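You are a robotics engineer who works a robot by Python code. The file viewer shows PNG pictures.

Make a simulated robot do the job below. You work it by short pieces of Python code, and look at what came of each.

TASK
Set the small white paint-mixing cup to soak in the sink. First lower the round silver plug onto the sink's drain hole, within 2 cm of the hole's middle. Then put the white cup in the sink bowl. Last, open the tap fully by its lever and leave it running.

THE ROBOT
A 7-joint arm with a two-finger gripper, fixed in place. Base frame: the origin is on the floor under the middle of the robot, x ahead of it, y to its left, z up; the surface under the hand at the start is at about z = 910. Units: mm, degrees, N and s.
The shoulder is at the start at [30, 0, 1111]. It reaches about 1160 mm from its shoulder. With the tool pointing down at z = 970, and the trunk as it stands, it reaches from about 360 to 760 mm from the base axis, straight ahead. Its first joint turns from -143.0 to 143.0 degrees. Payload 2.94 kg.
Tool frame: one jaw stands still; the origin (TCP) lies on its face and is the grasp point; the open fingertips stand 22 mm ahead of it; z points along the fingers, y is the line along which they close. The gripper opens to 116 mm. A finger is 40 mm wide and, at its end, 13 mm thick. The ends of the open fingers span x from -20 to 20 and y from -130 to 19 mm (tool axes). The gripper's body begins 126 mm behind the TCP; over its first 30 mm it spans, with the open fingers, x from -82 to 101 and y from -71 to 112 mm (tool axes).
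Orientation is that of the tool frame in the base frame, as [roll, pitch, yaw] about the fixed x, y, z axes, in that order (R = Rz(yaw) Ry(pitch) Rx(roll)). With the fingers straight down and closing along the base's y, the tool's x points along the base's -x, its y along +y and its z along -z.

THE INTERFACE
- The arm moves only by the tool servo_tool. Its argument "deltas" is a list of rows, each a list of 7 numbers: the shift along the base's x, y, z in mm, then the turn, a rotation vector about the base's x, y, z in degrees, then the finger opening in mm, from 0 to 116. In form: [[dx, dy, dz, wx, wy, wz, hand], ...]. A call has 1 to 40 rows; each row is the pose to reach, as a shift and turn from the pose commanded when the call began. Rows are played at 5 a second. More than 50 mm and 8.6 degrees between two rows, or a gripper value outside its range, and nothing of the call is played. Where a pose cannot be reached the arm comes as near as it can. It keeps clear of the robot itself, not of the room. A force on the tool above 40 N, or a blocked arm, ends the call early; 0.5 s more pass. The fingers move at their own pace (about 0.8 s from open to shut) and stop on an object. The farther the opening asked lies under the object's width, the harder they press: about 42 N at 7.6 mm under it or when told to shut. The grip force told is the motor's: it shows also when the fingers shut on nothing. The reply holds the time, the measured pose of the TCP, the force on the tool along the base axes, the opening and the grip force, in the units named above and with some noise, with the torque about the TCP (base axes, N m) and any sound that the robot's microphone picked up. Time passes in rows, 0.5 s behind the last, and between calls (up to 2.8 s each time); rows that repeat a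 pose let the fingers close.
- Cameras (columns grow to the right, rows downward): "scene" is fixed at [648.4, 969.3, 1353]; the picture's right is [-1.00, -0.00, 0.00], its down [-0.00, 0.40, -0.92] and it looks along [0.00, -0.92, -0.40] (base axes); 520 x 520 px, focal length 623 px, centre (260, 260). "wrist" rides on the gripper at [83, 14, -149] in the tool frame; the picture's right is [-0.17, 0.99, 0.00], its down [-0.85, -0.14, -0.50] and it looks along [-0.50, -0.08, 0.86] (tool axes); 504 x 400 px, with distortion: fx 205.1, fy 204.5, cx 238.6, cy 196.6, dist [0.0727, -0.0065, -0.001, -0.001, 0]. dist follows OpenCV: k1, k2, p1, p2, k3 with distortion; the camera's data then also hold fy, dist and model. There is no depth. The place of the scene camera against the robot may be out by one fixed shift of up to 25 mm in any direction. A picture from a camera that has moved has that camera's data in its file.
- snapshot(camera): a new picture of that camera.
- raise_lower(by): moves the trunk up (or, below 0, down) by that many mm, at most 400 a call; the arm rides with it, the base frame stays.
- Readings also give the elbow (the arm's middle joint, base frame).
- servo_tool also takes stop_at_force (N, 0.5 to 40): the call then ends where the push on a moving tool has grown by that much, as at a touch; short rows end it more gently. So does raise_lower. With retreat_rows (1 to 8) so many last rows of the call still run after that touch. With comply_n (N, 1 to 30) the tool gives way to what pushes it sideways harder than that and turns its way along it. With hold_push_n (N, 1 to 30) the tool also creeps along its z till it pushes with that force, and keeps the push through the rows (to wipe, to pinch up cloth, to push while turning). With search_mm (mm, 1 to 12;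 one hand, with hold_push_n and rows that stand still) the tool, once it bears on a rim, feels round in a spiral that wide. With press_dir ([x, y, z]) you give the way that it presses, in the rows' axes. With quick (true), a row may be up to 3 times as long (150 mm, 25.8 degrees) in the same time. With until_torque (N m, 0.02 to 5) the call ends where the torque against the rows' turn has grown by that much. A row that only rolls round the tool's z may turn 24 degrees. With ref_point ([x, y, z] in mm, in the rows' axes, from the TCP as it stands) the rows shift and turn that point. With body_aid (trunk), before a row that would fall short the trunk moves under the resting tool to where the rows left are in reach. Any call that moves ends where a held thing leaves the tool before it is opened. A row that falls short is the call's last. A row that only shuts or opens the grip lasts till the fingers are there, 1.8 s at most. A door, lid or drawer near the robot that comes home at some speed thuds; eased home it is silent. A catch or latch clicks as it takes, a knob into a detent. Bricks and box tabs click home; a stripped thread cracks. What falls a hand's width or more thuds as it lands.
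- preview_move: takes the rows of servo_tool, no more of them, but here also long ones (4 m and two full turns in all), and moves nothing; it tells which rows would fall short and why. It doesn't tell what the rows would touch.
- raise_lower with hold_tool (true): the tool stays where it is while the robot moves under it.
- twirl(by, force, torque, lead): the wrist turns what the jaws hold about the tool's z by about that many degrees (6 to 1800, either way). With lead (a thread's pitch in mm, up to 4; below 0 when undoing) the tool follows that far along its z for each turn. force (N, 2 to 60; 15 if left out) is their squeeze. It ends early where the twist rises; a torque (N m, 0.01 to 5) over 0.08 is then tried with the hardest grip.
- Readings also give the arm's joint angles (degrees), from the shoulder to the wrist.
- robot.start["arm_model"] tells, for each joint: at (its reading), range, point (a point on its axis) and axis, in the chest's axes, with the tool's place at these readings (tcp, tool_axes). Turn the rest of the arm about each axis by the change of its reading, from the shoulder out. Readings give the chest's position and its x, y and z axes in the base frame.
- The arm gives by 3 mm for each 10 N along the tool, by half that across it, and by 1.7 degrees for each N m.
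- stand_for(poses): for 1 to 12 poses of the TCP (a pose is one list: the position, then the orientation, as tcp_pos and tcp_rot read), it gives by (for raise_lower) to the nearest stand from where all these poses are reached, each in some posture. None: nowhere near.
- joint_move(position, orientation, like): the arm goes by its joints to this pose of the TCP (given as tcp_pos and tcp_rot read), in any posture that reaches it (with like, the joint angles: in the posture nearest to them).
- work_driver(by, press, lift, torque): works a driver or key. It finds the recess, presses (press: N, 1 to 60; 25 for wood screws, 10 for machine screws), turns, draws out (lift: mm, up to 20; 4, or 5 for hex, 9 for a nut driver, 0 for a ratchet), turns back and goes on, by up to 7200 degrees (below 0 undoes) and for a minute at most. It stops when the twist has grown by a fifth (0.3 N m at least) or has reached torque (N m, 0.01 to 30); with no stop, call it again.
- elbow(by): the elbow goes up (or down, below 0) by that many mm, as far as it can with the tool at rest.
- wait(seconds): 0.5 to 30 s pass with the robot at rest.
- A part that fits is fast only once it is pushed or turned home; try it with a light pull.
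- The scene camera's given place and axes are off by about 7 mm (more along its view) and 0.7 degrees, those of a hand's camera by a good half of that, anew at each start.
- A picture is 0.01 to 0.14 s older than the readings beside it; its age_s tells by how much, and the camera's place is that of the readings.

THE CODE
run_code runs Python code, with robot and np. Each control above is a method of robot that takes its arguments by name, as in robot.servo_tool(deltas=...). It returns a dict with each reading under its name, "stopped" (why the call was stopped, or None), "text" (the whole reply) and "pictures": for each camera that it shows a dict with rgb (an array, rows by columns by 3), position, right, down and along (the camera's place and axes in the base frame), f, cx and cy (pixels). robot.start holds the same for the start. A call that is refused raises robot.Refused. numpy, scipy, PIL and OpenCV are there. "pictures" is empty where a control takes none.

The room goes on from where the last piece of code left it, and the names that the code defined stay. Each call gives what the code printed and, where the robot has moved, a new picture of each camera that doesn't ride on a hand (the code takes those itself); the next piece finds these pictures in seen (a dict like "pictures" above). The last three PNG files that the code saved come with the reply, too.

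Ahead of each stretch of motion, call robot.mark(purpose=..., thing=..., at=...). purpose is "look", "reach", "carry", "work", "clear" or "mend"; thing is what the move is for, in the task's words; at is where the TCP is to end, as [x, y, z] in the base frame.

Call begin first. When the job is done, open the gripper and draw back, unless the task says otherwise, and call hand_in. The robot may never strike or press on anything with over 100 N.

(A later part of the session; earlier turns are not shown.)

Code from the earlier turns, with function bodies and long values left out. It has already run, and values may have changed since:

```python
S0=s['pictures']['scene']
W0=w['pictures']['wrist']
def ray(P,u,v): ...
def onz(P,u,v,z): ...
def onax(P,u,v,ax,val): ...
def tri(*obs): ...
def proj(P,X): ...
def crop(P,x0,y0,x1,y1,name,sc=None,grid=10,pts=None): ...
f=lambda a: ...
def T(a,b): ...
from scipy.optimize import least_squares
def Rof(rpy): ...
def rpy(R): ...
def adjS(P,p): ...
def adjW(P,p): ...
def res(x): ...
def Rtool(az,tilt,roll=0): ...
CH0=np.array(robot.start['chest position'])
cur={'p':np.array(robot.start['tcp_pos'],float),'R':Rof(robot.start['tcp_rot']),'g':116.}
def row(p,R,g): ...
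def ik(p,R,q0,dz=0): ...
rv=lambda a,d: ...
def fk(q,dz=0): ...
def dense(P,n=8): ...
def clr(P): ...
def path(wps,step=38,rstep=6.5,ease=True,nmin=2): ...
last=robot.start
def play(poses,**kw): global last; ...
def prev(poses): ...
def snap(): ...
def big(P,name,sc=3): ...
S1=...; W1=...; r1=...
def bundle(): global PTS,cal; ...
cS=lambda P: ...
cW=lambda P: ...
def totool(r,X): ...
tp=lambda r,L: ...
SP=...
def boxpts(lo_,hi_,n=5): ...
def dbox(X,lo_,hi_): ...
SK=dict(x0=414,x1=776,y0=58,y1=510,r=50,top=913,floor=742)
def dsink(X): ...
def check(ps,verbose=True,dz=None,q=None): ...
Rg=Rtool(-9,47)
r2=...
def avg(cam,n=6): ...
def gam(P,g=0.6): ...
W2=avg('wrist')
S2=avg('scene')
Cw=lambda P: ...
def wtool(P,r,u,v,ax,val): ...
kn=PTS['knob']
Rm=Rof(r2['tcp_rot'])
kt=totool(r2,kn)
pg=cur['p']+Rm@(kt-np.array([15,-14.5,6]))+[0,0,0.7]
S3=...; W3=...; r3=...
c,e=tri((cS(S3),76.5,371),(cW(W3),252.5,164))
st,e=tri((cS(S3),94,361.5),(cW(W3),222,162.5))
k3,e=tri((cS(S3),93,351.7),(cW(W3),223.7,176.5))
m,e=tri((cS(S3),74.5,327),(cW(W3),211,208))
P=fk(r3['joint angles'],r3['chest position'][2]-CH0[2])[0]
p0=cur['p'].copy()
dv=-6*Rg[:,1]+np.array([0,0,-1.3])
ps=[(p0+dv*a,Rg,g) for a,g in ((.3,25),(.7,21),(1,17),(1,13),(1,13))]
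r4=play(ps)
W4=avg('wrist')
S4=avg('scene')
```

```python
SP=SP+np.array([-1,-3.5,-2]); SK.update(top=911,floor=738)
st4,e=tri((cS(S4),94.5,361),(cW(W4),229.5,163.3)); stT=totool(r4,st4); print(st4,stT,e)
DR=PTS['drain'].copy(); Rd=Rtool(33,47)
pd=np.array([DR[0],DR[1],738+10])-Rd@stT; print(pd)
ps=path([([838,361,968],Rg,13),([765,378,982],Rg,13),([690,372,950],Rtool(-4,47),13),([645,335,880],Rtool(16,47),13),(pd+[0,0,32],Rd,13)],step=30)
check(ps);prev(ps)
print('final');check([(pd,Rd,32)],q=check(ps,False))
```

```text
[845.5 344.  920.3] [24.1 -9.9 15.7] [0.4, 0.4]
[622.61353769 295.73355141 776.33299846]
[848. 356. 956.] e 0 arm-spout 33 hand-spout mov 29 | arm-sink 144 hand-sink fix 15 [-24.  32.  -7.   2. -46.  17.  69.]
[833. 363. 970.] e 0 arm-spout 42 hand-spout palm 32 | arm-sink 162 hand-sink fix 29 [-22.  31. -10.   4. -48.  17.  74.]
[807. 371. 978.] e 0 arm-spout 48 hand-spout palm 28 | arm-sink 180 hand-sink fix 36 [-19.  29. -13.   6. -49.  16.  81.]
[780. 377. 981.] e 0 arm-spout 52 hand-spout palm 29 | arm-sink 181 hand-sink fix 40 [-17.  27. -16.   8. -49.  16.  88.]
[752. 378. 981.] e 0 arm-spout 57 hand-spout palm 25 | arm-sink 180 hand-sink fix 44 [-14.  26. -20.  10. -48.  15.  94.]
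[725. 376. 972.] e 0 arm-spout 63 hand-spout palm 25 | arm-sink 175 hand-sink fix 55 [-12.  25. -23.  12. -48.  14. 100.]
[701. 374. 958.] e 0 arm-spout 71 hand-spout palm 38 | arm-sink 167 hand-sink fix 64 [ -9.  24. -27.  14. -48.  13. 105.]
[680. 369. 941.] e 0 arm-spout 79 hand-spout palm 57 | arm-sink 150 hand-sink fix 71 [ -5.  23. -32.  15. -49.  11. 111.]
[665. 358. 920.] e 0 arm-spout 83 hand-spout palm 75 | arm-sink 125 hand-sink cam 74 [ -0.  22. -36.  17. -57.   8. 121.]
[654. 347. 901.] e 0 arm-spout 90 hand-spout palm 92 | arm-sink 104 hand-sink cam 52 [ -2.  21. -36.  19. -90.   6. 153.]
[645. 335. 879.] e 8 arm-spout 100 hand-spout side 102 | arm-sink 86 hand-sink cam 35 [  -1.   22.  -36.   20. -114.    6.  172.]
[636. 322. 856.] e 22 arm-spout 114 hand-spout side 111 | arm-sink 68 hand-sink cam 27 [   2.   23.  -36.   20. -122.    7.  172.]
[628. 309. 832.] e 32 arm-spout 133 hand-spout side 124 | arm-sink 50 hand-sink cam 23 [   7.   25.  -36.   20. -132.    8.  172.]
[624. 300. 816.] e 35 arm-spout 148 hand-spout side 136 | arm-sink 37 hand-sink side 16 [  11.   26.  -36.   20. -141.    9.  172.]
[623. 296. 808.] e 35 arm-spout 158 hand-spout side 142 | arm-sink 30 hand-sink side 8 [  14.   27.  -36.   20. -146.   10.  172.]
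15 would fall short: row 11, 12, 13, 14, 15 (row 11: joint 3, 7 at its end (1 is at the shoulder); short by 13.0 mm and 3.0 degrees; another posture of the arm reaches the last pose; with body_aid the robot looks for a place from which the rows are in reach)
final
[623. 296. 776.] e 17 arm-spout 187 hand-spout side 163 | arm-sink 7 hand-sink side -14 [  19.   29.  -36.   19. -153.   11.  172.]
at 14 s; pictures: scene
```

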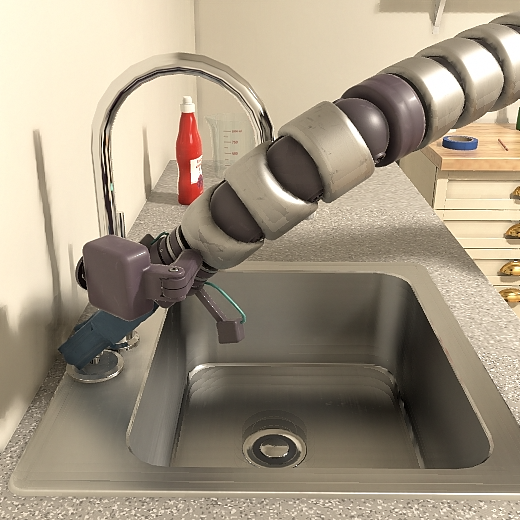

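```python
def Sin(P,r):
    Q=cS(P);R=Rof(r['tcp_rot']);Q=dict(Q);Q['position']=R.T@(Q['position']-r['tcp_pos'])
    for k in('right','down','along'):Q[k]=R.T@Q[k]
    return Q
A1,A2,A3=Sin(S1,r1),Sin(S2,r2),Sin(S3,r3)
print('screw',tri((A1,f(1255),f(242)),(A2,f(722),f(737)),(A3,173,268)))
print('cam',tri((A1,f(1328),f(436)),(A2,f(870),f(943)),(A3,230,331)))
for uv in ((913,940),(908,975),(835,978),(918,897)): print('cam edge',onax(A2,f(uv[0]),f(uv[1]),1,16).round())
for uv,y in (((760,810),95),((740,835),95),((790,700),50),((640,870),100),((585,897),112),((440,850),112),((430,660),112),((510,632),60),((635,665),70)): print('side',onax(A2,f(uv[0]),f(uv[1]),1,y).round())
for a,b in (((1005,305),(1185,505)),((850,450),(1020,640)),((725,590),(870,742))):
    print('link dia',np.linalg.norm(onax(cS(S2),f(a[0]),f(a[1]),1,400)-onax(cS(S2),f(b[0]),f(b[1]),1,400)))
for p in [(900,816),(1250,885),(1460,1290),(505,900),(395,1290),(900,1403)]: print('rim',p,onz(cS(S1),f(p[0]),f(p[1]),910).round())
for p in [(900,1090),(1195,1180),(1265,1390),(560,1160),(515,1390)]: print('floor',p,onz(cS(S1),f(p[0]),f(p[1]),742).round())
for p in [(1300,517),(1350,90)]: print('floorW0',p,onz(cW(W0),f(p[0]),f(p[1]),742).round())
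for p in [(950,265),(580,150),(1340,80)]: print('floorW1',p,onz(cW(W1),f(p[0]),f(p[1]),742).round())
for z in (907,910,913): print(z,onz(cW(W2),f(760),f(325),z).round(),onz(cW(W1),f(900),f(487),z).round(),onz(cW(W0),f(1350),f(628),z).round(),onz(cS(S1),f(450),f(1100),z).round())
```

```text
screw (array([ -10.4,   92.5, -209.9]), [1.9, 1.1, 2.4])
cam (array([  89.3,   17.4, -164.7]), [0.6, 0.9, 1.3])
cam edge [  99.   16. -176.]
cam edge [ 108.   16. -165.]
cam edge [  93.   16. -144.]
cam edge [  87.   16. -188.]
side [  13.   95. -203.]
side [  15.   95. -193.]
side [   2.   50. -216.]
side [   3.  100. -164.]
side [  -3.  112. -151.]
side [ -41.  112. -128.]
side [ -83.  112. -169.]
side [ -71.   60. -168.]
side [ -40.   70. -195.]
link dia 87.77075444630204
link dia 85.76062973068187
link dia 72.54922209601317
rim (900, 816) [581.  61. 910.]
rim (1250, 885) [409. 143. 910.]
rim (1460, 1290) [407. 458. 910.]
rim (505, 900) [782. 162. 910.]
rim (395, 1290) [779. 460. 910.]
rim (900, 1403) [606. 515. 910.]
floor (900, 1090) [577.  72. 742.]
floor (1195, 1180) [424. 159. 742.]
floor (1265, 1390) [425. 319. 742.]
floor (560, 1160) [764. 142. 742.]
floor (515, 1390) [765. 320. 742.]
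floorW0 (1300, 517) [773. 343. 742.]
floorW0 (1350, 90) [430. 273. 742.]
floorW1 (950, 265) [760. 296. 742.]
floorW1 (580, 150) [622.  67. 742.]
floorW1 (1340, 80) [705. 499. 742.]
907 [786. 397. 907.] [782. 230. 907.] [781. 260. 907.] [781. 336. 907.]
910 [782. 398. 910.] [777. 229. 910.] [779. 257. 910.] [780. 340. 910.]
913 [778. 398. 913.] [772. 228. 913.] [776. 254. 913.] [779. 345. 913.]
at 14 s; pictures: none, as the robot has not moved
```

```python
SK.update(x0=409,x1=780,y0=61,y1=515,top=910)
BOX={'palm':([-35,-75,-205],[35,50,-115]),'side':([-85,40,-200],[3,115,-125]),'brk':([-20,30,-225],[20,105,-165]),'cam':([70,0,-185],[108,33,-140]),'fix':([-19,0,-125],[19,19,22])}
def summ(ps,dz=None,q=None):
    q=np.array(last['joint angles']) if q is None else q; dz=last['chest position'][2]-CH0[2] if dz is None else dz
    m=dict(e=0,armsp=999,handsp=999,armsk=999,cam=999,brk=999,side=999,palm=999)
    for p,R,g in ps:
        q,e=ik(np.array(p),R,q,dz);P=fk(q,dz)[0];L=(SP-p)@R
        m['e']=max(m['e'],round(e));m['armsp']=min(m['armsp'],round(clr(P))-46);m['armsk']=min(m['armsk'],round(dsink(dense(P[6:-1])).min())-46)
        m['handsp']=min(m['handsp'],min(round(dbox(L,*b).min()-12) for b in BOX.values()))
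        for k in('cam','brk','side','palm'): m[k]=min(m[k],round(dsink(p+boxpts(*BOX[k])@R.T).min()))
    return m,q
def plugpath(A,t):
    Rd=Rtool(A,t);pd=np.array([DR[0],DR[1],738+10])-Rd@stT
    return path([([838,361,968],Rg,13),([765,378,980],Rg,13),([690,368,955],Rtool(0,45),13),([645,330,895],Rtool(A*.8,t),13),(pd+[0,0,30],Rd,13)],step=30),pd,Rd
for A in (10,20,30,45):
  for t in (40,43):
    ps,pd,Rd=plugpath(A,t); m,q=summ(ps+[(pd,Rd,13)]); print(A,t,m,q.round()); prev(ps+[(pd,Rd,13)])
```

```text
10 40 {'e': 0, 'armsp': 42, 'handsp': 19, 'armsk': 39, 'cam': 14, 'brk': 52, 'side': 74, 'palm': 57} [   6.   27.  -33.   18. -106.    8.  154.]
16 every row is in reach
10 43 {'e': 0, 'armsp': 42, 'handsp': 19, 'armsk': 25, 'cam': 9, 'brk': 40, 'side': 64, 'palm': 48} [   3.   27.  -33.   20. -114.   10.  164.]
16 every row is in reach
20 40 {'e': 10, 'armsp': 42, 'handsp': 20, 'armsk': 43, 'cam': 15, 'brk': 42, 'side': 59, 'palm': 53} [  10.   27.  -35.   19. -130.    7.  169.]
16 would fall short: row 13, 14, 15, 16 (row 13: joint 3, 5 at its end (1 is at the shoulder); short by 20.0 mm and 1.0 degrees; another posture of the arm reaches the last pose; with body_aid the robot looks for a place from which the rows are in reach)
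20 43 {'e': 16, 'armsp': 42, 'handsp': 20, 'armsk': 30, 'cam': 10, 'brk': 29, 'side': 49, 'palm': 45} [  11.   27.  -36.   20. -132.    9.  172.]
16 would fall short: row 12, 13, 14, 15, 16 (row 12: joint 3, 5 at its end (1 is at the shoulder); short by 20.0 mm and 2.0 degrees; another posture of the arm reaches the last pose; with body_aid the robot looks for a place from which the rows are in reach)
30 40 {'e': 0, 'armsp': 42, 'handsp': 20, 'armsk': 51, 'cam': 23, 'brk': 36, 'side': 49, 'palm': 55} [  8.  26. -31.  21.  17.  -8.   9.]
17 would fall short: row 13, 14, 15, 16, 17 (row 13: joint 3, 5 at its end (1 is at the shoulder); short by 21.0 mm and 2.0 degrees; another posture of the arm reaches the last pose; with body_aid the robot looks for a place from which the rows are in reach)
30 43 {'e': 30, 'armsp': 42, 'handsp': 20, 'armsk': 39, 'cam': 18, 'brk': 25, 'side': 40, 'palm': 47} [  17.   28.  -36.   19. -147.    8.  172.]
17 would fall short: row 12, 13, 14, 15, 16, 17 (row 12: joint 3, 5 at its end (1 is at the shoulder); short by 20.0 mm and 3.0 degrees; another posture of the arm reaches the last pose; with body_aid the robot looks for a place from which the rows are in reach)
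45 40 {'e': 1, 'armsp': 42, 'handsp': 21, 'armsk': 69, 'cam': 45, 'brk': 36, 'side': 43, 'palm': 66} [ 19.  27. -33.  19. -14.  -8.  18.]
18 would fall short: row 13, 14, 15, 16, 17, 18 (row 13: joint 3, 5 at its end (1 is at the shoulder); short by 18.0 mm and 4.0 degrees; another posture of the arm reaches the last pose; with body_aid the robot looks for a place from which the rows are in reach)
45 43 {'e': 32, 'armsp': 42, 'handsp': 21, 'armsk': 58, 'cam': 41, 'brk': 26, 'side': 35, 'palm': 60} [ 18.  27. -32.  20. -10. -10.  14.]
18 would fall short: row 12, 13, 14, 15, 16, 17, 18 (row 12: joint 3, 5 at its end (1 is at the shoulder); short by 10.0 mm and 4.0 degrees; another posture of the arm reaches the last pose; with body_aid the robot looks for a place from which the rows are in reach)
at 14 s; pictures: scene
```

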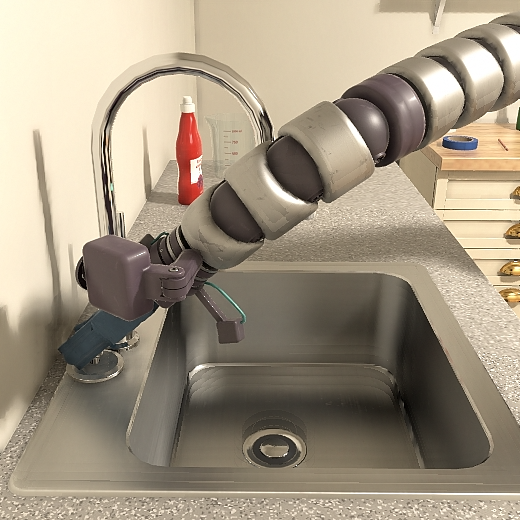

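```python
def plugpath2(A,t,A1,t1,A2,t2):
    Rd=Rtool(A,t);pd=np.array([DR[0],DR[1],738+10])-Rd@stT
    return path([([838,361,966],Rg,13),([765,380,972],Rg,13),([680,372,958],Rtool(A1,t1),13),([632,325,915],Rtool(A2,t2),13),(pd+[0,0,30],Rd,13)],step=30),pd,Rd
for a in [(35,43,5,42,30,38),(40,43,5,42,35,40),(45,43,8,42,40,40),(45,43,8,40,40,36),(55,43,8,42,45,40),(35,42,8,38,32,33)]:
    ps,pd,Rd=plugpath2(*a); m,q=summ(ps+[(pd,Rd,13)]); print(a,m,q.round()); prev(ps+[(pd,Rd,13)])
```

```text
(35, 43, 5, 42, 30, 38) {'e': 0, 'armsp': 42, 'handsp': 21, 'armsk': 43, 'cam': 24, 'brk': 24, 'side': 37, 'palm': 50} [ 12.  27. -32.  21.  10. -10.  10.]
18 every row is in reach
(40, 43, 5, 42, 35, 40) {'e': 0, 'armsp': 42, 'handsp': 20, 'armsk': 50, 'cam': 32, 'brk': 24, 'side': 35, 'palm': 55} [ 15.  27. -32.  21.   0. -10.  12.]
18 every row is in reach
(45, 43, 8, 42, 40, 40) {'e': 0, 'armsp': 42, 'handsp': 18, 'armsk': 58, 'cam': 41, 'brk': 26, 'side': 35, 'palm': 60} [ 18.  27. -32.  20. -10. -10.  14.]
19 every row is in reach
(45, 43, 8, 40, 40, 36) {'e': 0, 'armsp': 42, 'handsp': 14, 'armsk': 58, 'cam': 41, 'brk': 26, 'side': 35, 'palm': 60} [ 16.  27. -31.  20. -11. -10.  14.]
19 every row is in reach
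(55, 43, 8, 42, 45, 40) {'e': 0, 'armsp': 42, 'handsp': 18, 'armsk': 60, 'cam': 62, 'brk': 33, 'side': 38, 'palm': 56} [ 25.  28. -32.  18. -34.  -9.  22.]
20 every row is in reach
(35, 42, 8, 38, 32, 33) {'e': 0, 'armsp': 42, 'handsp': 10, 'armsk': 48, 'cam': 26, 'brk': 28, 'side': 40, 'palm': 53} [  3.  26. -26.  22.   4. -11.  12.]
18 every row is in reach
at 14 s; pictures: scene
```

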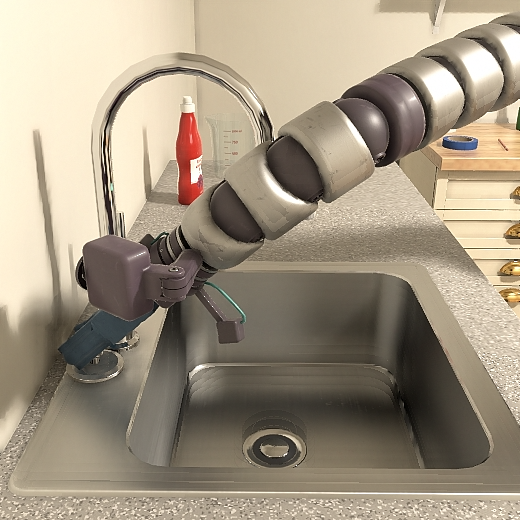

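```python
Rd=Rtool(45,44);pd=np.array([DR[0],DR[1],738+10])-Rd@stT
robot.mark(purpose='carry',thing='round silver plug',at=list(map(float,pd)))
ps=path([([846,358,960],Rg,13),([828,366,970],Rg,13)],step=16)
r5=play(ps)
W5=avg('wrist');S5=avg('scene')
crop(gam(W5,.75),150,110,290,250,'a.png'); crop(S5,50,280,170,400,'b.png')
```

```text
time: 15.0
tcp_pos: [827.6, 366.0, 971.7]
tcp_rot: [-179.6, 47.0, 171.3]
wrist_force: [0.3, -0.6, 0.6]
moment: [0.02, -0.01, 0.03]
opening: 18.5
grip_force: 25.9
joint angles: [-24.0, 29.5, -8.6, 5.2, -48.8, 16.0, 76.9]
elbow: [437.4, 278.5, 1272.0]
joints allow a turn about the tool's z of: [110.0, -240.0]
trunk travel left (down, up): [-298.0, 192.0]
chest position: [2.6, 2.4, 1203.4]
chest axes: [[1.0, 0.0, -0.0024], [0.0, 1.0, -0.0016], [0.0024, 0.0016, 1.0]]
a.png scale 8 origin 150 110
b.png scale 10 origin 50 280
at 15 s; pictures: scene, a.png, b.png
```

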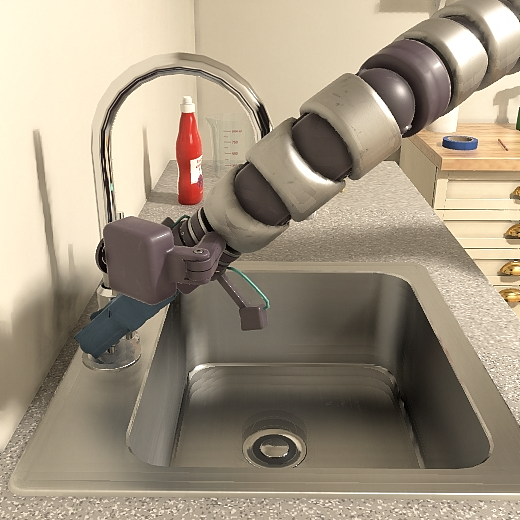

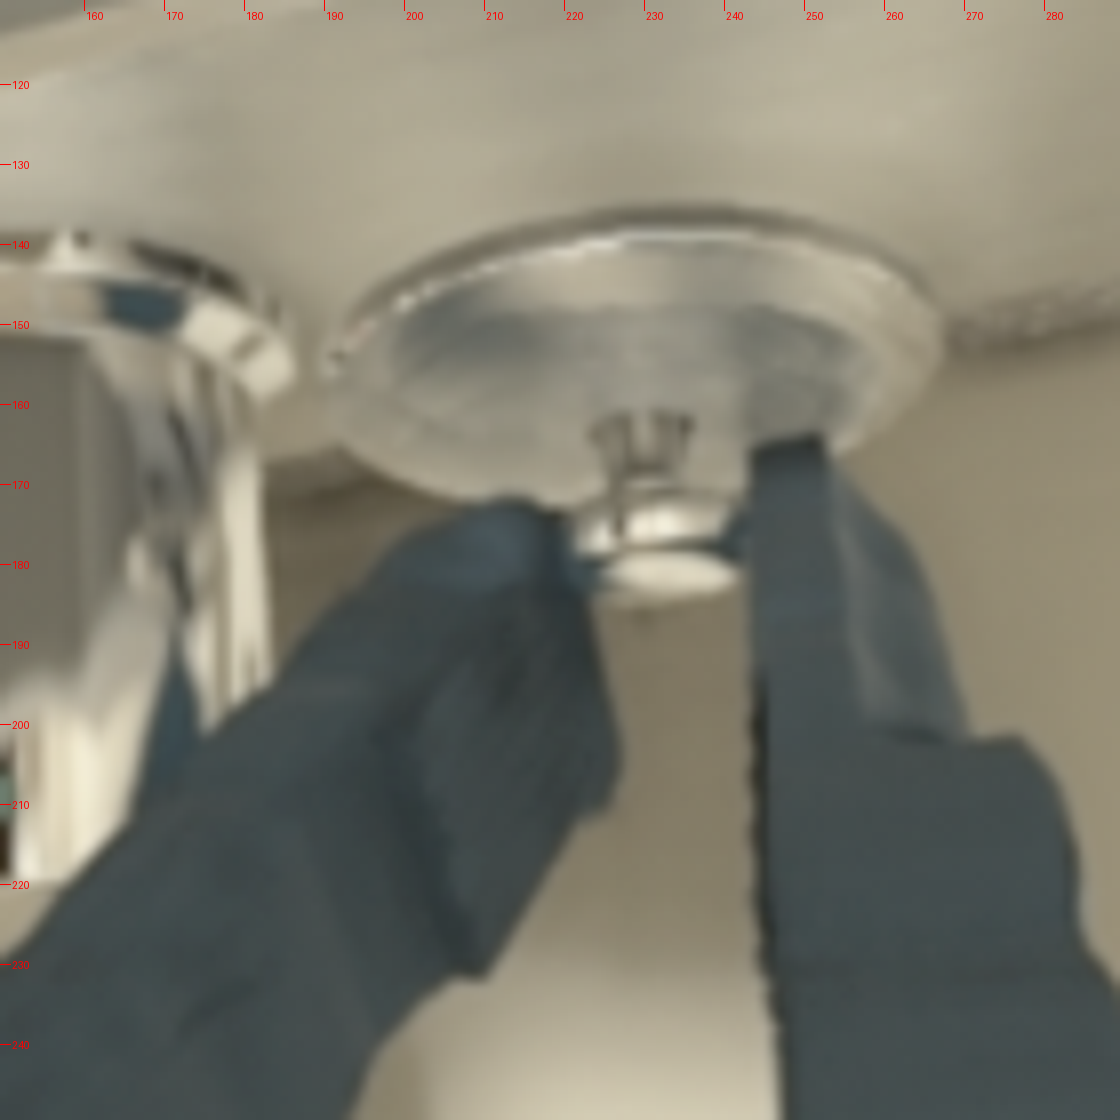

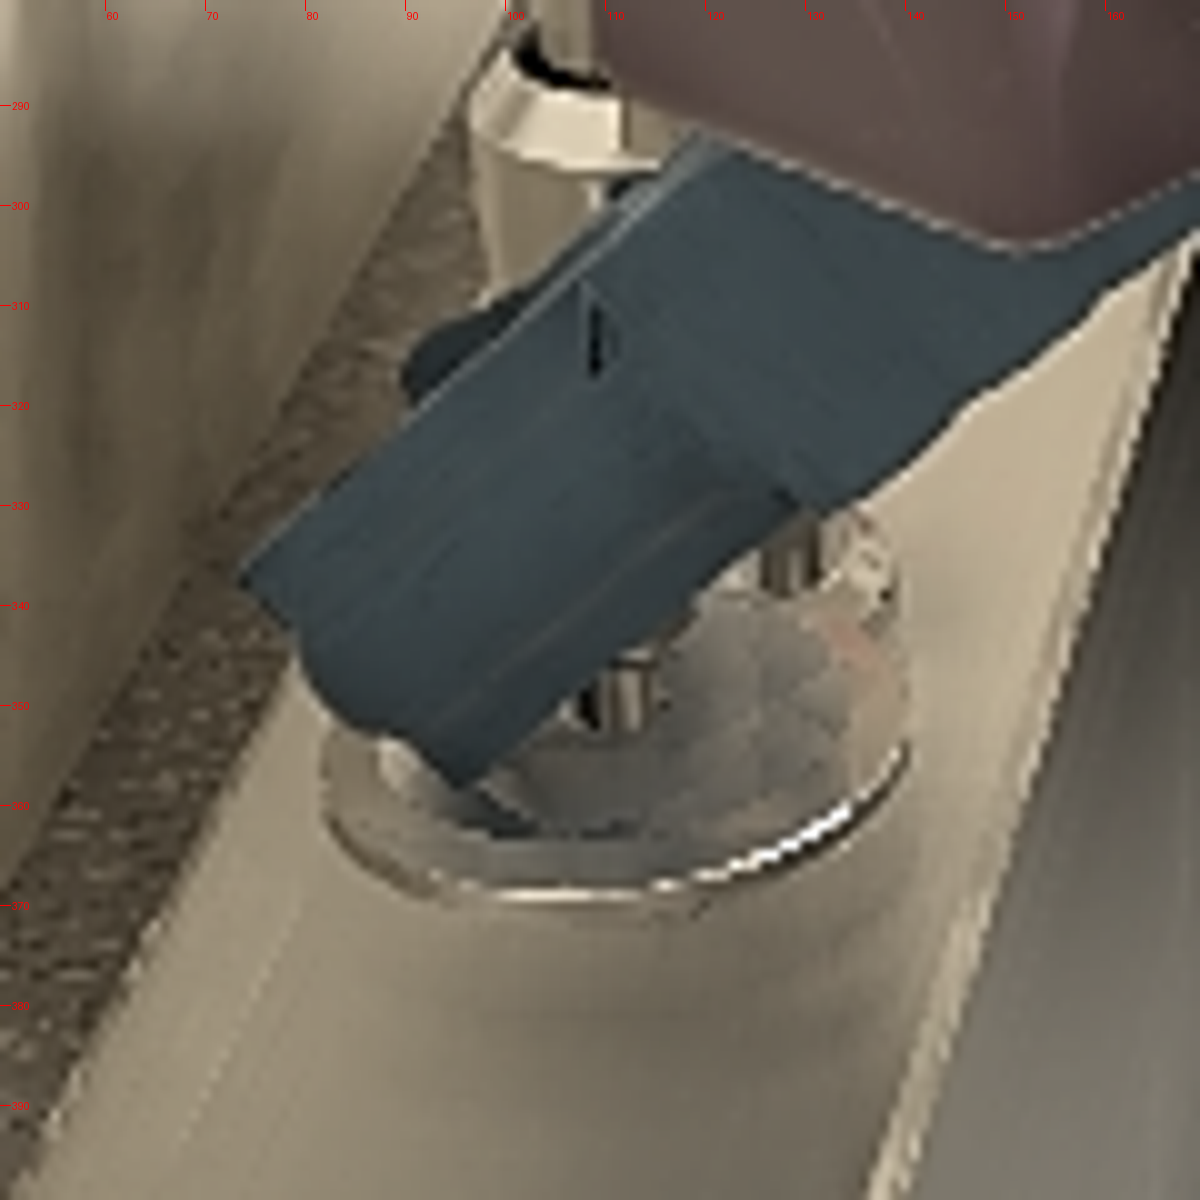

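```python
ps=path([([765,383,972],Rg,13),([676,376,956],Rtool(5,43),13),([631,326,915],Rtool(38,39),13),(pd+[0,0,36],Rd,13)],step=32)
m,q=summ(ps+[(pd,Rd,13)]); print(m,q.round())
if prev(ps+[(pd,Rd,13)]) and m['e']<2:
    r6=play(ps)
    W6=avg('wrist');S6=avg('scene')
    crop(gam(W6,.75),150,80,310,240,'a.png'); crop(S6,215,365,335,485,'b.png'); big(S6,'s.png',2)
```

```text
{'e': 0, 'armsp': 57, 'handsp': 26, 'armsk': 54, 'cam': 39, 'brk': 22, 'side': 32, 'palm': 58} [ 18.  27. -32.  20.  -9. -11.  13.]
17 every row is in reach
time: 19.3
tcp_pos: [620.0, 298.0, 813.6]
tcp_rot: [179.9, 43.7, -135.2]
wrist_force: [-0.9, -0.3, -0.3]
moment: [0.03, 0.0, 0.0]
opening: 18.5
grip_force: 25.3
joint angles: [9.3, 24.0, -29.8, 23.2, -13.4, -12.8, 24.4]
elbow: [397.6, 150.6, 1250.4]
joints allow a turn about the tool's z of: [170.0, -200.0]
trunk travel left (down, up): [-298.0, 192.0]
chest position: [2.4, 0.4, 1202.9]
chest axes: [[1.0, 0.0, -0.002], [0.0, 1.0, -0.0007], [0.002, 0.0007, 1.0]]
a.png scale 7 origin 150 80
b.png scale 10 origin 215 365
at 19 s; pictures: scene, a.png, b.png, s.png
```

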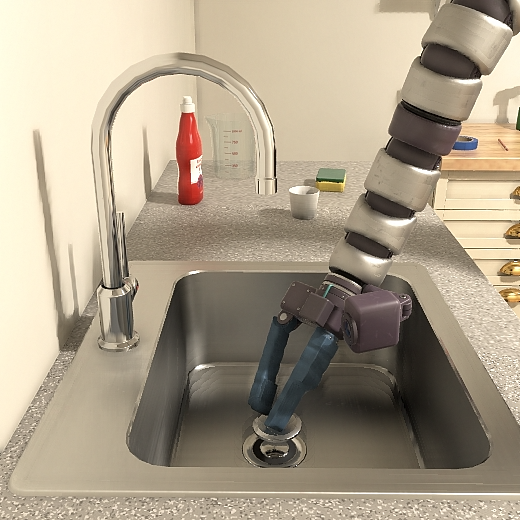

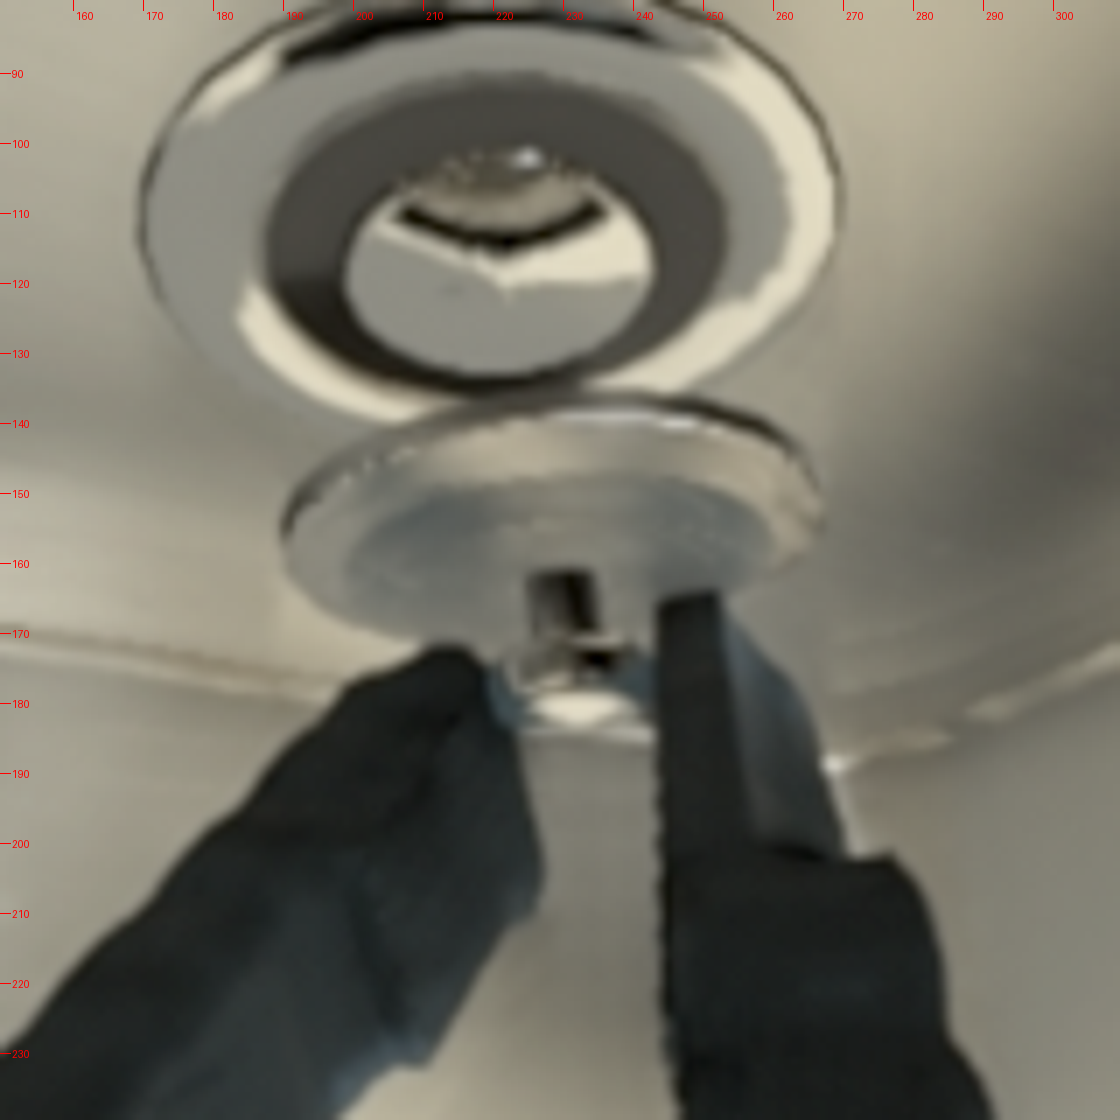

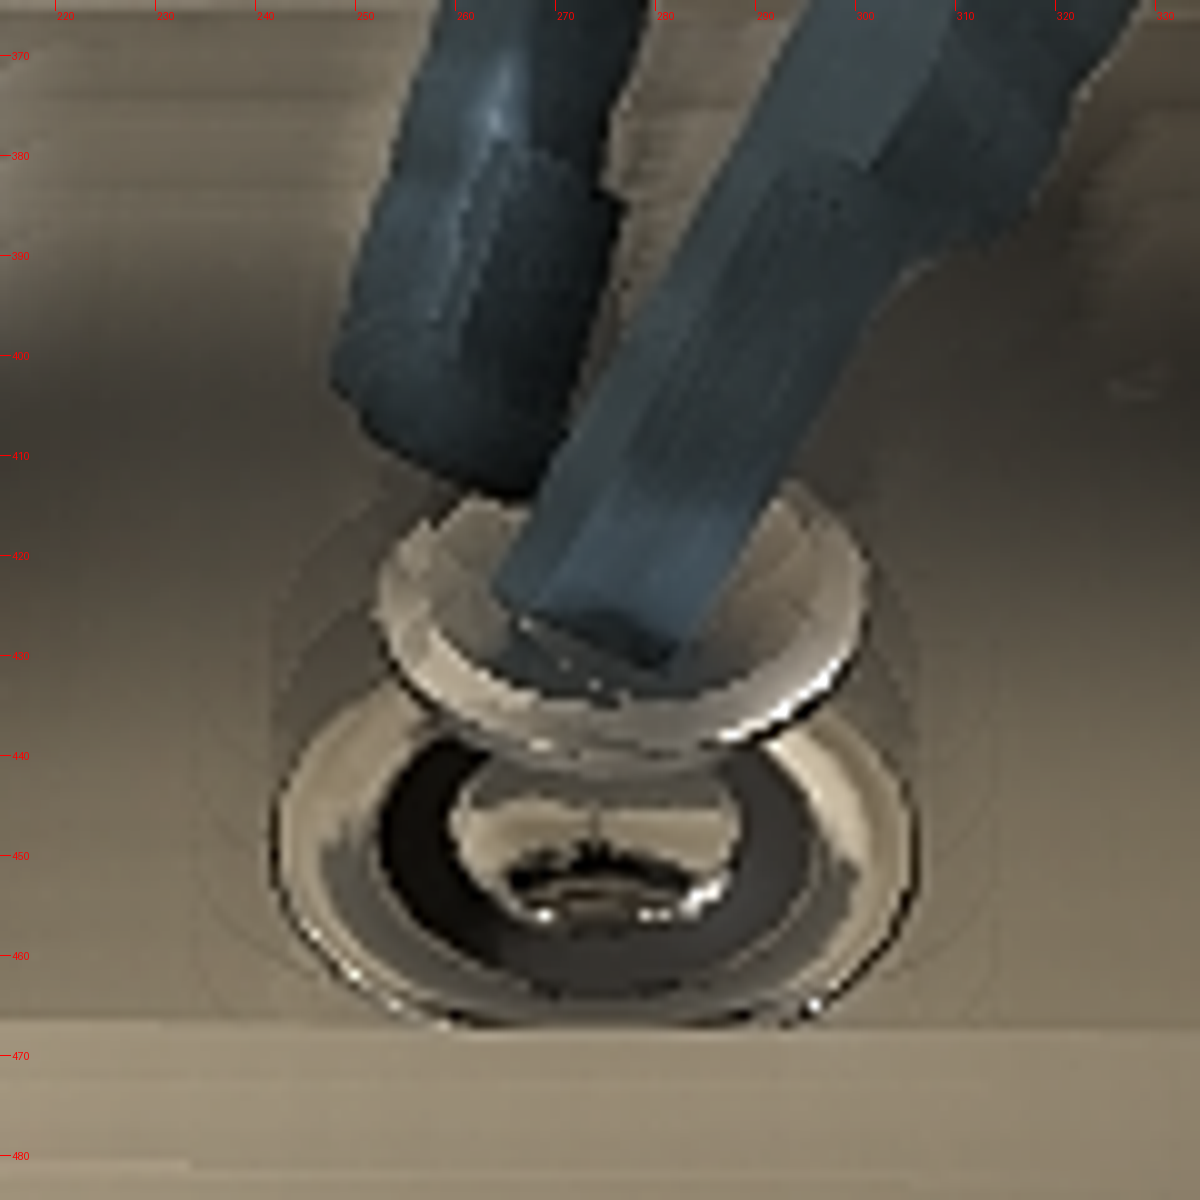

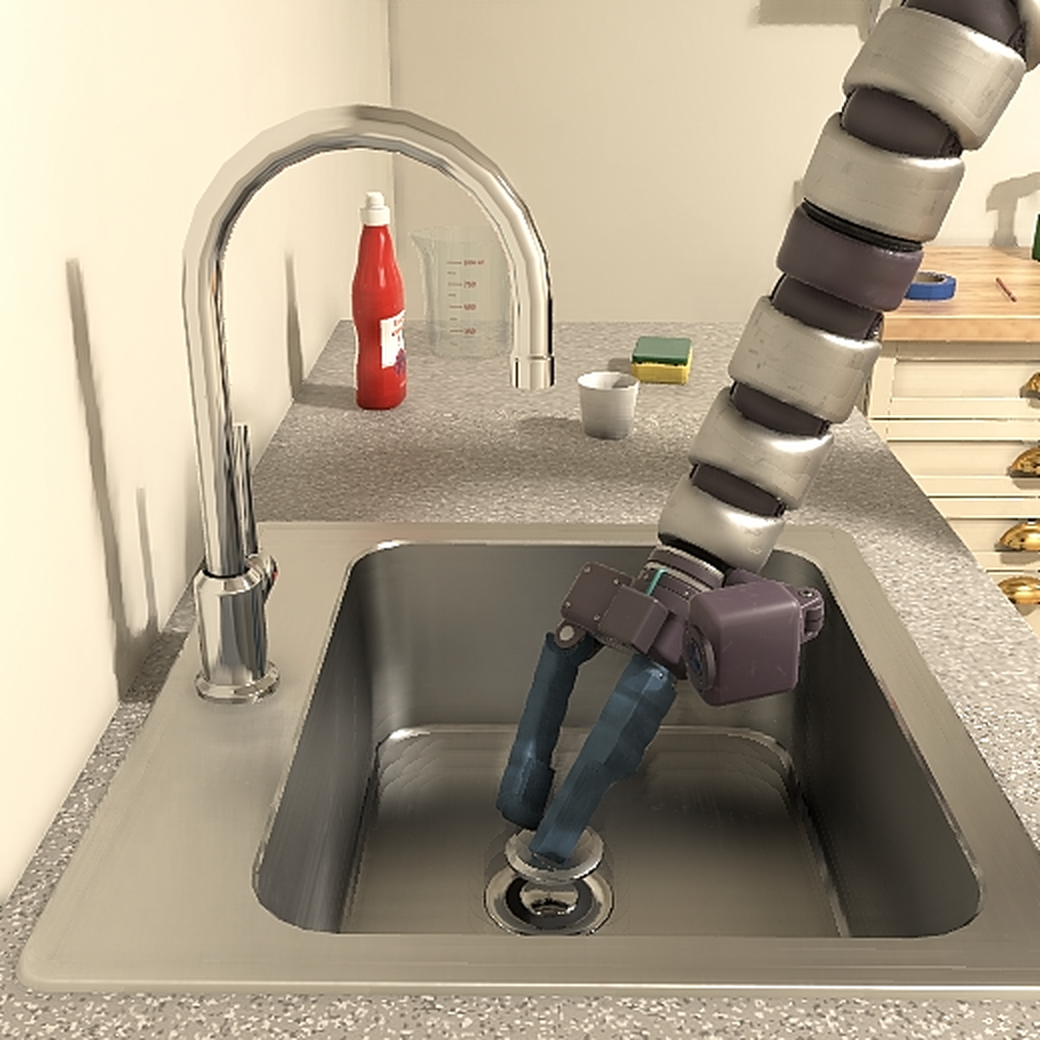

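```python
def fitcirc(obs,x0):
    def res(x):
        r=[]
        for P,pts in obs:
            for uv in pts: r.append(np.linalg.norm(onz(P,*uv,x[2])[:2]-x[:2])-x[3])
        return r
    s=least_squares(res,x0); return s.x.round(1),np.round(s.fun,1)
ringW=[(187.3,114),(253.3,112),(222,90.5),(218,136.3),(196,99),(245,98.5),(196,130),(245,127.5)]
ringS=[(252.3,449),(296.5,449.5),(274,434),(274,464.3)]
d6=fitcirc([(cW(W6),ringW),(cS(S1),ringS)],[624,285,736,30]); print('ring',d6)
print('cap',fitcirc([(cW(W6),[(198.8,119),(243,117),(220,133),(221,101)]),(cS(S1),[(259.5,447),(288.5,447),(274,437.3),(274,456.8)])],[624,285,740,20]))
print('flange',fitcirc([(cW(W6),[(169.3,110),(270,108),(180,88),(258,87),(182,131.5),(256,128)]),(cS(S1),[(241.8,449),(306.5,450),(274,428.3),(250,463),(298,464.5)])],[624,285,740,45]))
pl=fitcirc([(cW(W6),[(189.7,157),(267.5,152),(232,137),(200,167.5),(258,163),(205,143),(255,140.5)]),(cS(S6),[(252,425),(301.3,424),(276,440.5),(260,436),(294,435),(258,417),(294,413.5)])],[620,285,780,34]); print('plug',pl)
print(tp(r6,stT))
```

```text
ring (array([625. , 283.9, 736.4,  31.3]), array([-0.2, -0.5,  0.4,  0.5, -0.1, -0.9,  0.5, -0.5, -0.9,  0.9, -0.1,
        0.8]))
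cap (array([624.7, 283.4, 738.9,  21.1]), array([-0.3, -0.3,  1.4,  1.6, -0.5, -0.6, -0.7, -0.5]))
flange (array([624.5, 283. , 735.2,  45.3]), array([ 0.3,  1.7, -0.3, -1. ,  0.6, -1.2,  0.5,  0.6, -0.7, -0.6,  0.1]))
plug (array([621.4, 285.9, 780.3,  33.1]), array([ 1.6,  0.6, -0.9, -0.6, -1. , -0.3, -1.3,  1.2,  1. ,  0.8,  0.8,
       -1. , -2.6,  1.6]))
[622.29841727 286.36896816 785.58667502]
at 19 s; pictures: none, as the robot has not moved
```

```python
p0=cur['p'].copy()
zs=[4,9,14,19,23,26,28]+list(np.arange(29.5,45,1.5))
ps=[(p0+np.array([3*min(1,z/18),-2.3*min(1,z/18),-z]),Rd,13) for z in zs]
robot.mark(purpose='carry',thing='round silver plug',at=list(map(float,p0+[3,-2.3,-36])))
if prev(ps):
    r7=play(ps,stop_at_force=2.5)
    W7=avg('wrist');S7=avg('scene')
    crop(gam(W7,.75),150,80,310,240,'a.png'); crop(S7,215,365,335,485,'b.png')
```

```text
18 every row is in reach
time: 22.9
tcp_pos: [622.3, 295.4, 776.0]
tcp_rot: [179.8, 43.7, -135.2]
wrist_force: [-0.7, 0.0, 0.3]
moment: [0.03, 0.0, 0.0]
opening: 18.5
grip_force: 25.4
joint angles: [12.6, 26.8, -28.5, 21.5, -11.1, -11.8, 14.1]
elbow: [414.2, 130.4, 1212.2]
joints allow a turn about the tool's z of: [170.0, -180.0]
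trunk travel left (down, up): [-297.0, 193.0]
chest position: [2.5, 0.3, 1202.9]
chest axes: [[1.0, 0.0, -0.002], [0.0, 1.0, -0.0006], [0.002, 0.0006, 1.0]]
stopped in row 15: the force on the tool changed by as much as was asked; the commanded pose now lies on the row's line, as far along as the tool got
a.png scale 7 origin 150 80
b.png scale 10 origin 215 365
at 23 s; pictures: scene, a.png, b.png
```

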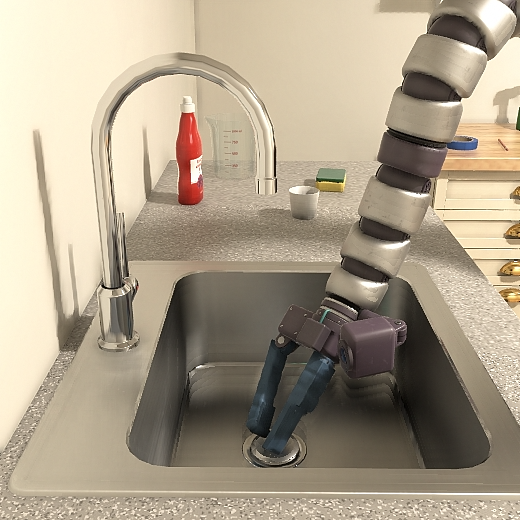

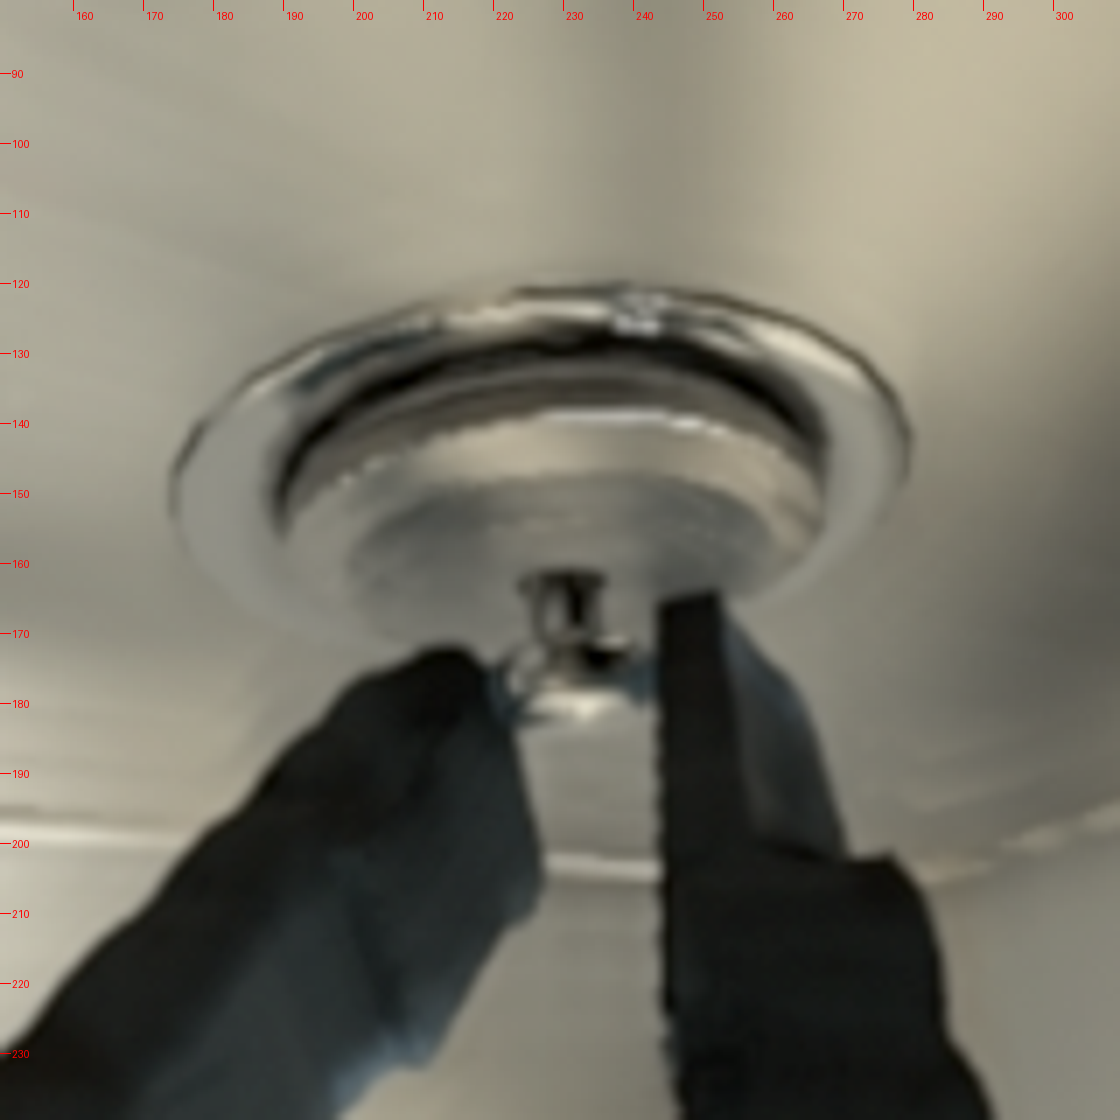

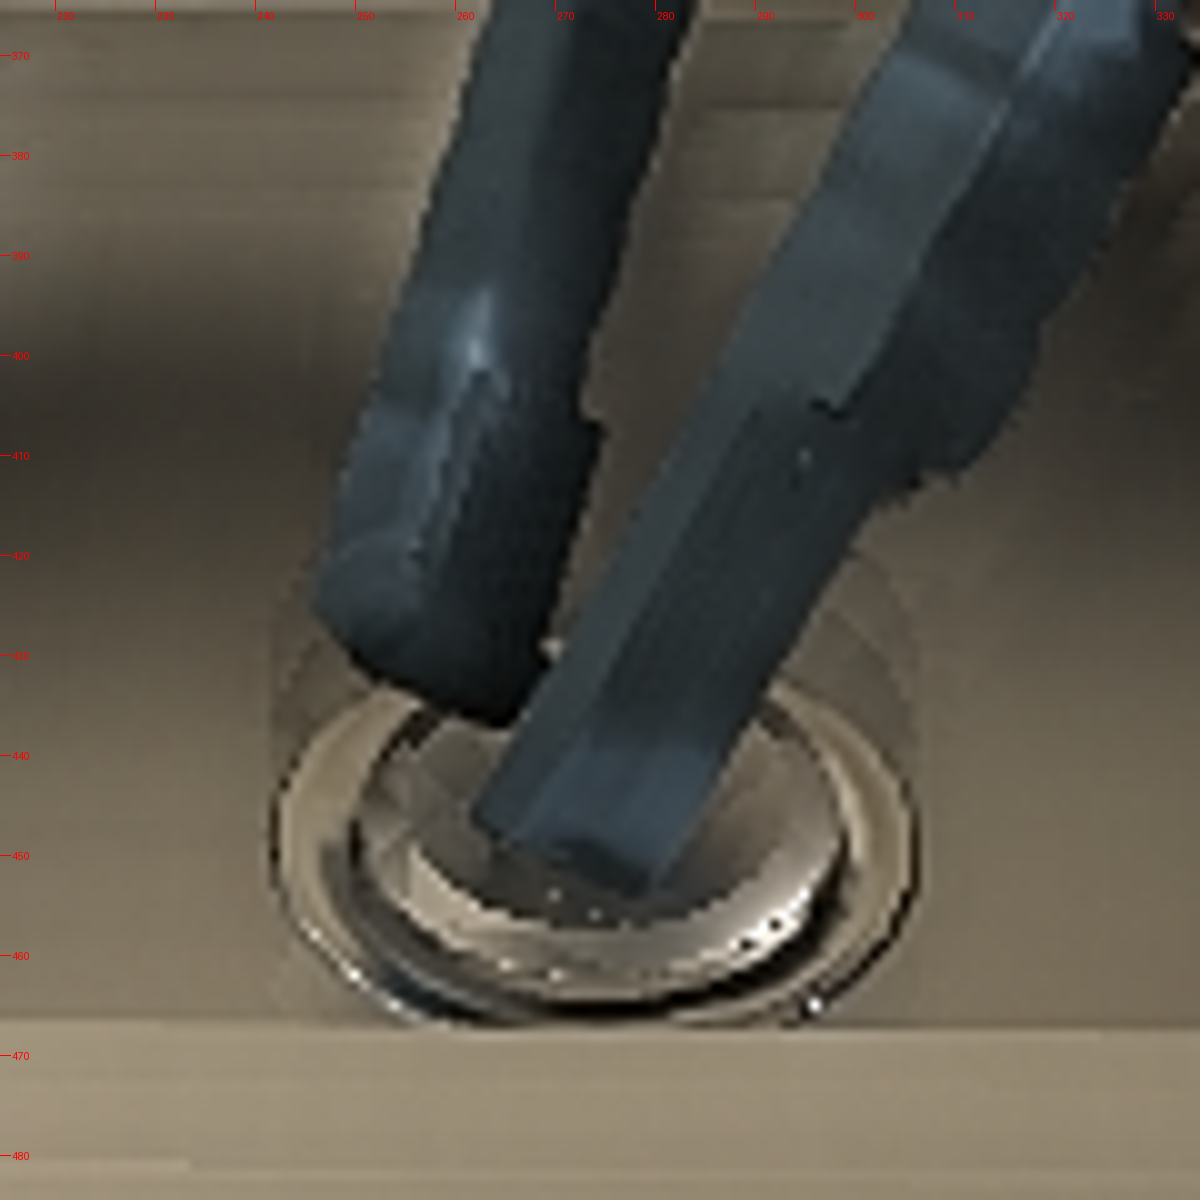

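```python
rim=fitcirc([(cW(W0),[(207.5,162.5),(241,163),(224,179),(223,148.3),(212,174),(236,174.5),(212,152.5),(235.5,153)]),(cS(S0),[(288.6,189.8),(319,190),(304,185.5),(304,194.3)])],[557,-230,960,28]); print(rim)
print([onz(cW(W0),*uv,960).round(1) for uv in [(207.5,162.5),(241,163),(224,179),(223,148.3)]])
print('base',onz(cW(W0),225.5,143.3,908),onz(cS(S0),304,219.3,908),onz(cS(S0),291.5,214.5,909),onz(cS(S0),315.5,214.5,909))
CUP=rim[0][:3]
Rc=Rtool(0,8); pc=np.array([CUP[0],CUP[1],960])-Rc@np.array([0,-33,-14]); print(pc)
p0=cur['p'].copy();R0=cur['R'].copy()
def exitpath(w1,w2):
    sv=dict(cur)
    rel=[(p0,R0,24),(p0+R0[:,1]*1.5,R0,31),(p0+R0[:,1]*3.5+[0,0,2],R0,34)]
    cur.update(p=rel[-1][0],g=34)
    ps=path([(p0+R0[:,1]*4+[0,0,30],R0,36),w1,w2,(pc-Rc[:,2]*62+Rc[:,1]*6,Rc,82)],step=42)
    cur.update(sv); return rel,ps
for w1,w2 in [(([595,215,905],Rtool(32,32),55),([568,40,1000],Rtool(15,18),78)),(([595,215,905],Rtool(38,30),55),([568,40,1000],Rtool(20,14),78))]:
    rel,ps=exitpath(w1,w2); m,q=summ(rel+ps+[(pc,Rc,80)]); print(m,q.round()); prev(rel+ps+[(pc,Rc,80)])
check(ps)
```

```text
(array([ 558.2, -231.3,  959.4,   31.5]), array([ 0.6,  1.4,  0.6, -0.5,  1.2,  0.3,  0.1, -0.1, -1.6,  0.4, -1.4,
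       -1. ]))
[array([ 549.7, -262.1,  960. ]), array([ 561.3, -198.7,  960. ]), array([ 589.3, -238.1,  960. ]), array([ 527.4, -226.8,  960. ])]
base [ 533.06689791 -226.57810818  908.        ] [ 557.33408039 -197.17028767  908.        ] [ 581.41259257 -223.22599914  909.        ] [ 532.09284592 -223.63055854  909.        ]
[ 560.14842341 -198.3         946.13624704]
{'e': 0, 'armsp': 126, 'handsp': 72, 'armsk': 55, 'cam': 34, 'brk': 24, 'side': 32, 'palm': 57} [  42.   16.  -22.   22. -129.  -13.  134.]
21 every row is in reach
{'e': 0, 'armsp': 121, 'handsp': 72, 'armsk': 55, 'cam': 38, 'brk': 24, 'side': 32, 'palm': 57} [  44.   15.  -24.   22. -126.  -13.  134.]
21 every row is in reach
[620. 298. 794.] e 0 arm-spout 158 hand-spout side 145 | arm-sink 55 hand-sink brk 33 [ 11.  26. -29.  22. -12. -12.  19.]
[618. 294. 825.] e 0 arm-spout 137 hand-spout side 122 | arm-sink 72 hand-sink cam 39 [  8.  23. -30.  24. -15. -13.  28.]
[611. 272. 857.] e 0 arm-spout 118 hand-spout side 100 | arm-sink 95 hand-sink cam 39 [  4.  20. -28.  25. -24. -13.  39.]
[602. 244. 882.] e 0 arm-spout 112 hand-spout side 84 | arm-sink 121 hand-sink cam 52 [  1.  18. -26.  27. -35. -12.  49.]
[595. 213. 906.] e 0 arm-spout 116 hand-spout side 75 | arm-sink 140 hand-sink mov 72 [ -1.  17. -23.  27. -48. -10.  59.]
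[588. 183. 931.] e 0 arm-spout 128 hand-spout side 72 | arm-sink 160 hand-sink mov 47 [ -1.  15. -20.  28. -62. -10.  70.]
[583. 151. 954.] e 0 arm-spout 144 hand-spout side 75 | arm-sink 181 hand-sink mov 26 [  1.  14. -20.  28. -78.  -9.  86.]
[578. 118. 974.] e 0 arm-spout 163 hand-spout side 80 | arm-sink 202 hand-sink mov 46 [  4.  13. -21.  27. -91. -10. 101.]
[573.  82. 991.] e 0 arm-spout 186 hand-spout side 92 | arm-sink 220 hand-sink fix 57 [   8.   12.  -22.   27. -100.  -12.  111.]
[ 568.   44. 1000.] e 0 arm-spout 214 hand-spout side 116 | arm-sink 231 hand-sink fix 64 [  13.   11.  -23.   27. -106.  -13.  117.]
[ 565.    5. 1002.] e 0 arm-spout 246 hand-spout side 148 | arm-sink 235 hand-sink fix 67 [  17.   11.  -23.   26. -109.  -13.  120.]
[ 561.  -35. 1004.] e 0 arm-spout 279 hand-spout side 184 | arm-sink 238 hand-sink fix 69 [  22.   11.  -23.   26. -113.  -14.  123.]
[ 558.  -74. 1006.] e 0 arm-spout 313 hand-spout side 223 | arm-sink 241 hand-sink fix 71 [  27.   11.  -23.   25. -116.  -14.  126.]
[ 555. -113. 1007.] e 0 arm-spout 349 hand-spout side 263 | arm-sink 242 hand-sink fix 72 [  32.   12.  -23.   24. -120.  -15.  128.]
[ 553. -153. 1007.] e 0 arm-spout 385 hand-spout side 305 | arm-sink 243 hand-sink fix 73 [  37.   12.  -23.   23. -123.  -15.  131.]
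[ 552. -179. 1008.] e 0 arm-spout 409 hand-spout side 333 | arm-sink 244 hand-sink fix 73 [  41.   12.  -23.   23. -126.  -15.  133.]
[ 552. -192. 1008.] e 0 arm-spout 422 hand-spout side 347 | arm-sink 244 hand-sink fix 73 [  42.   13.  -23.   22. -127.  -16.  133.]
at 23 s; pictures: scene
```

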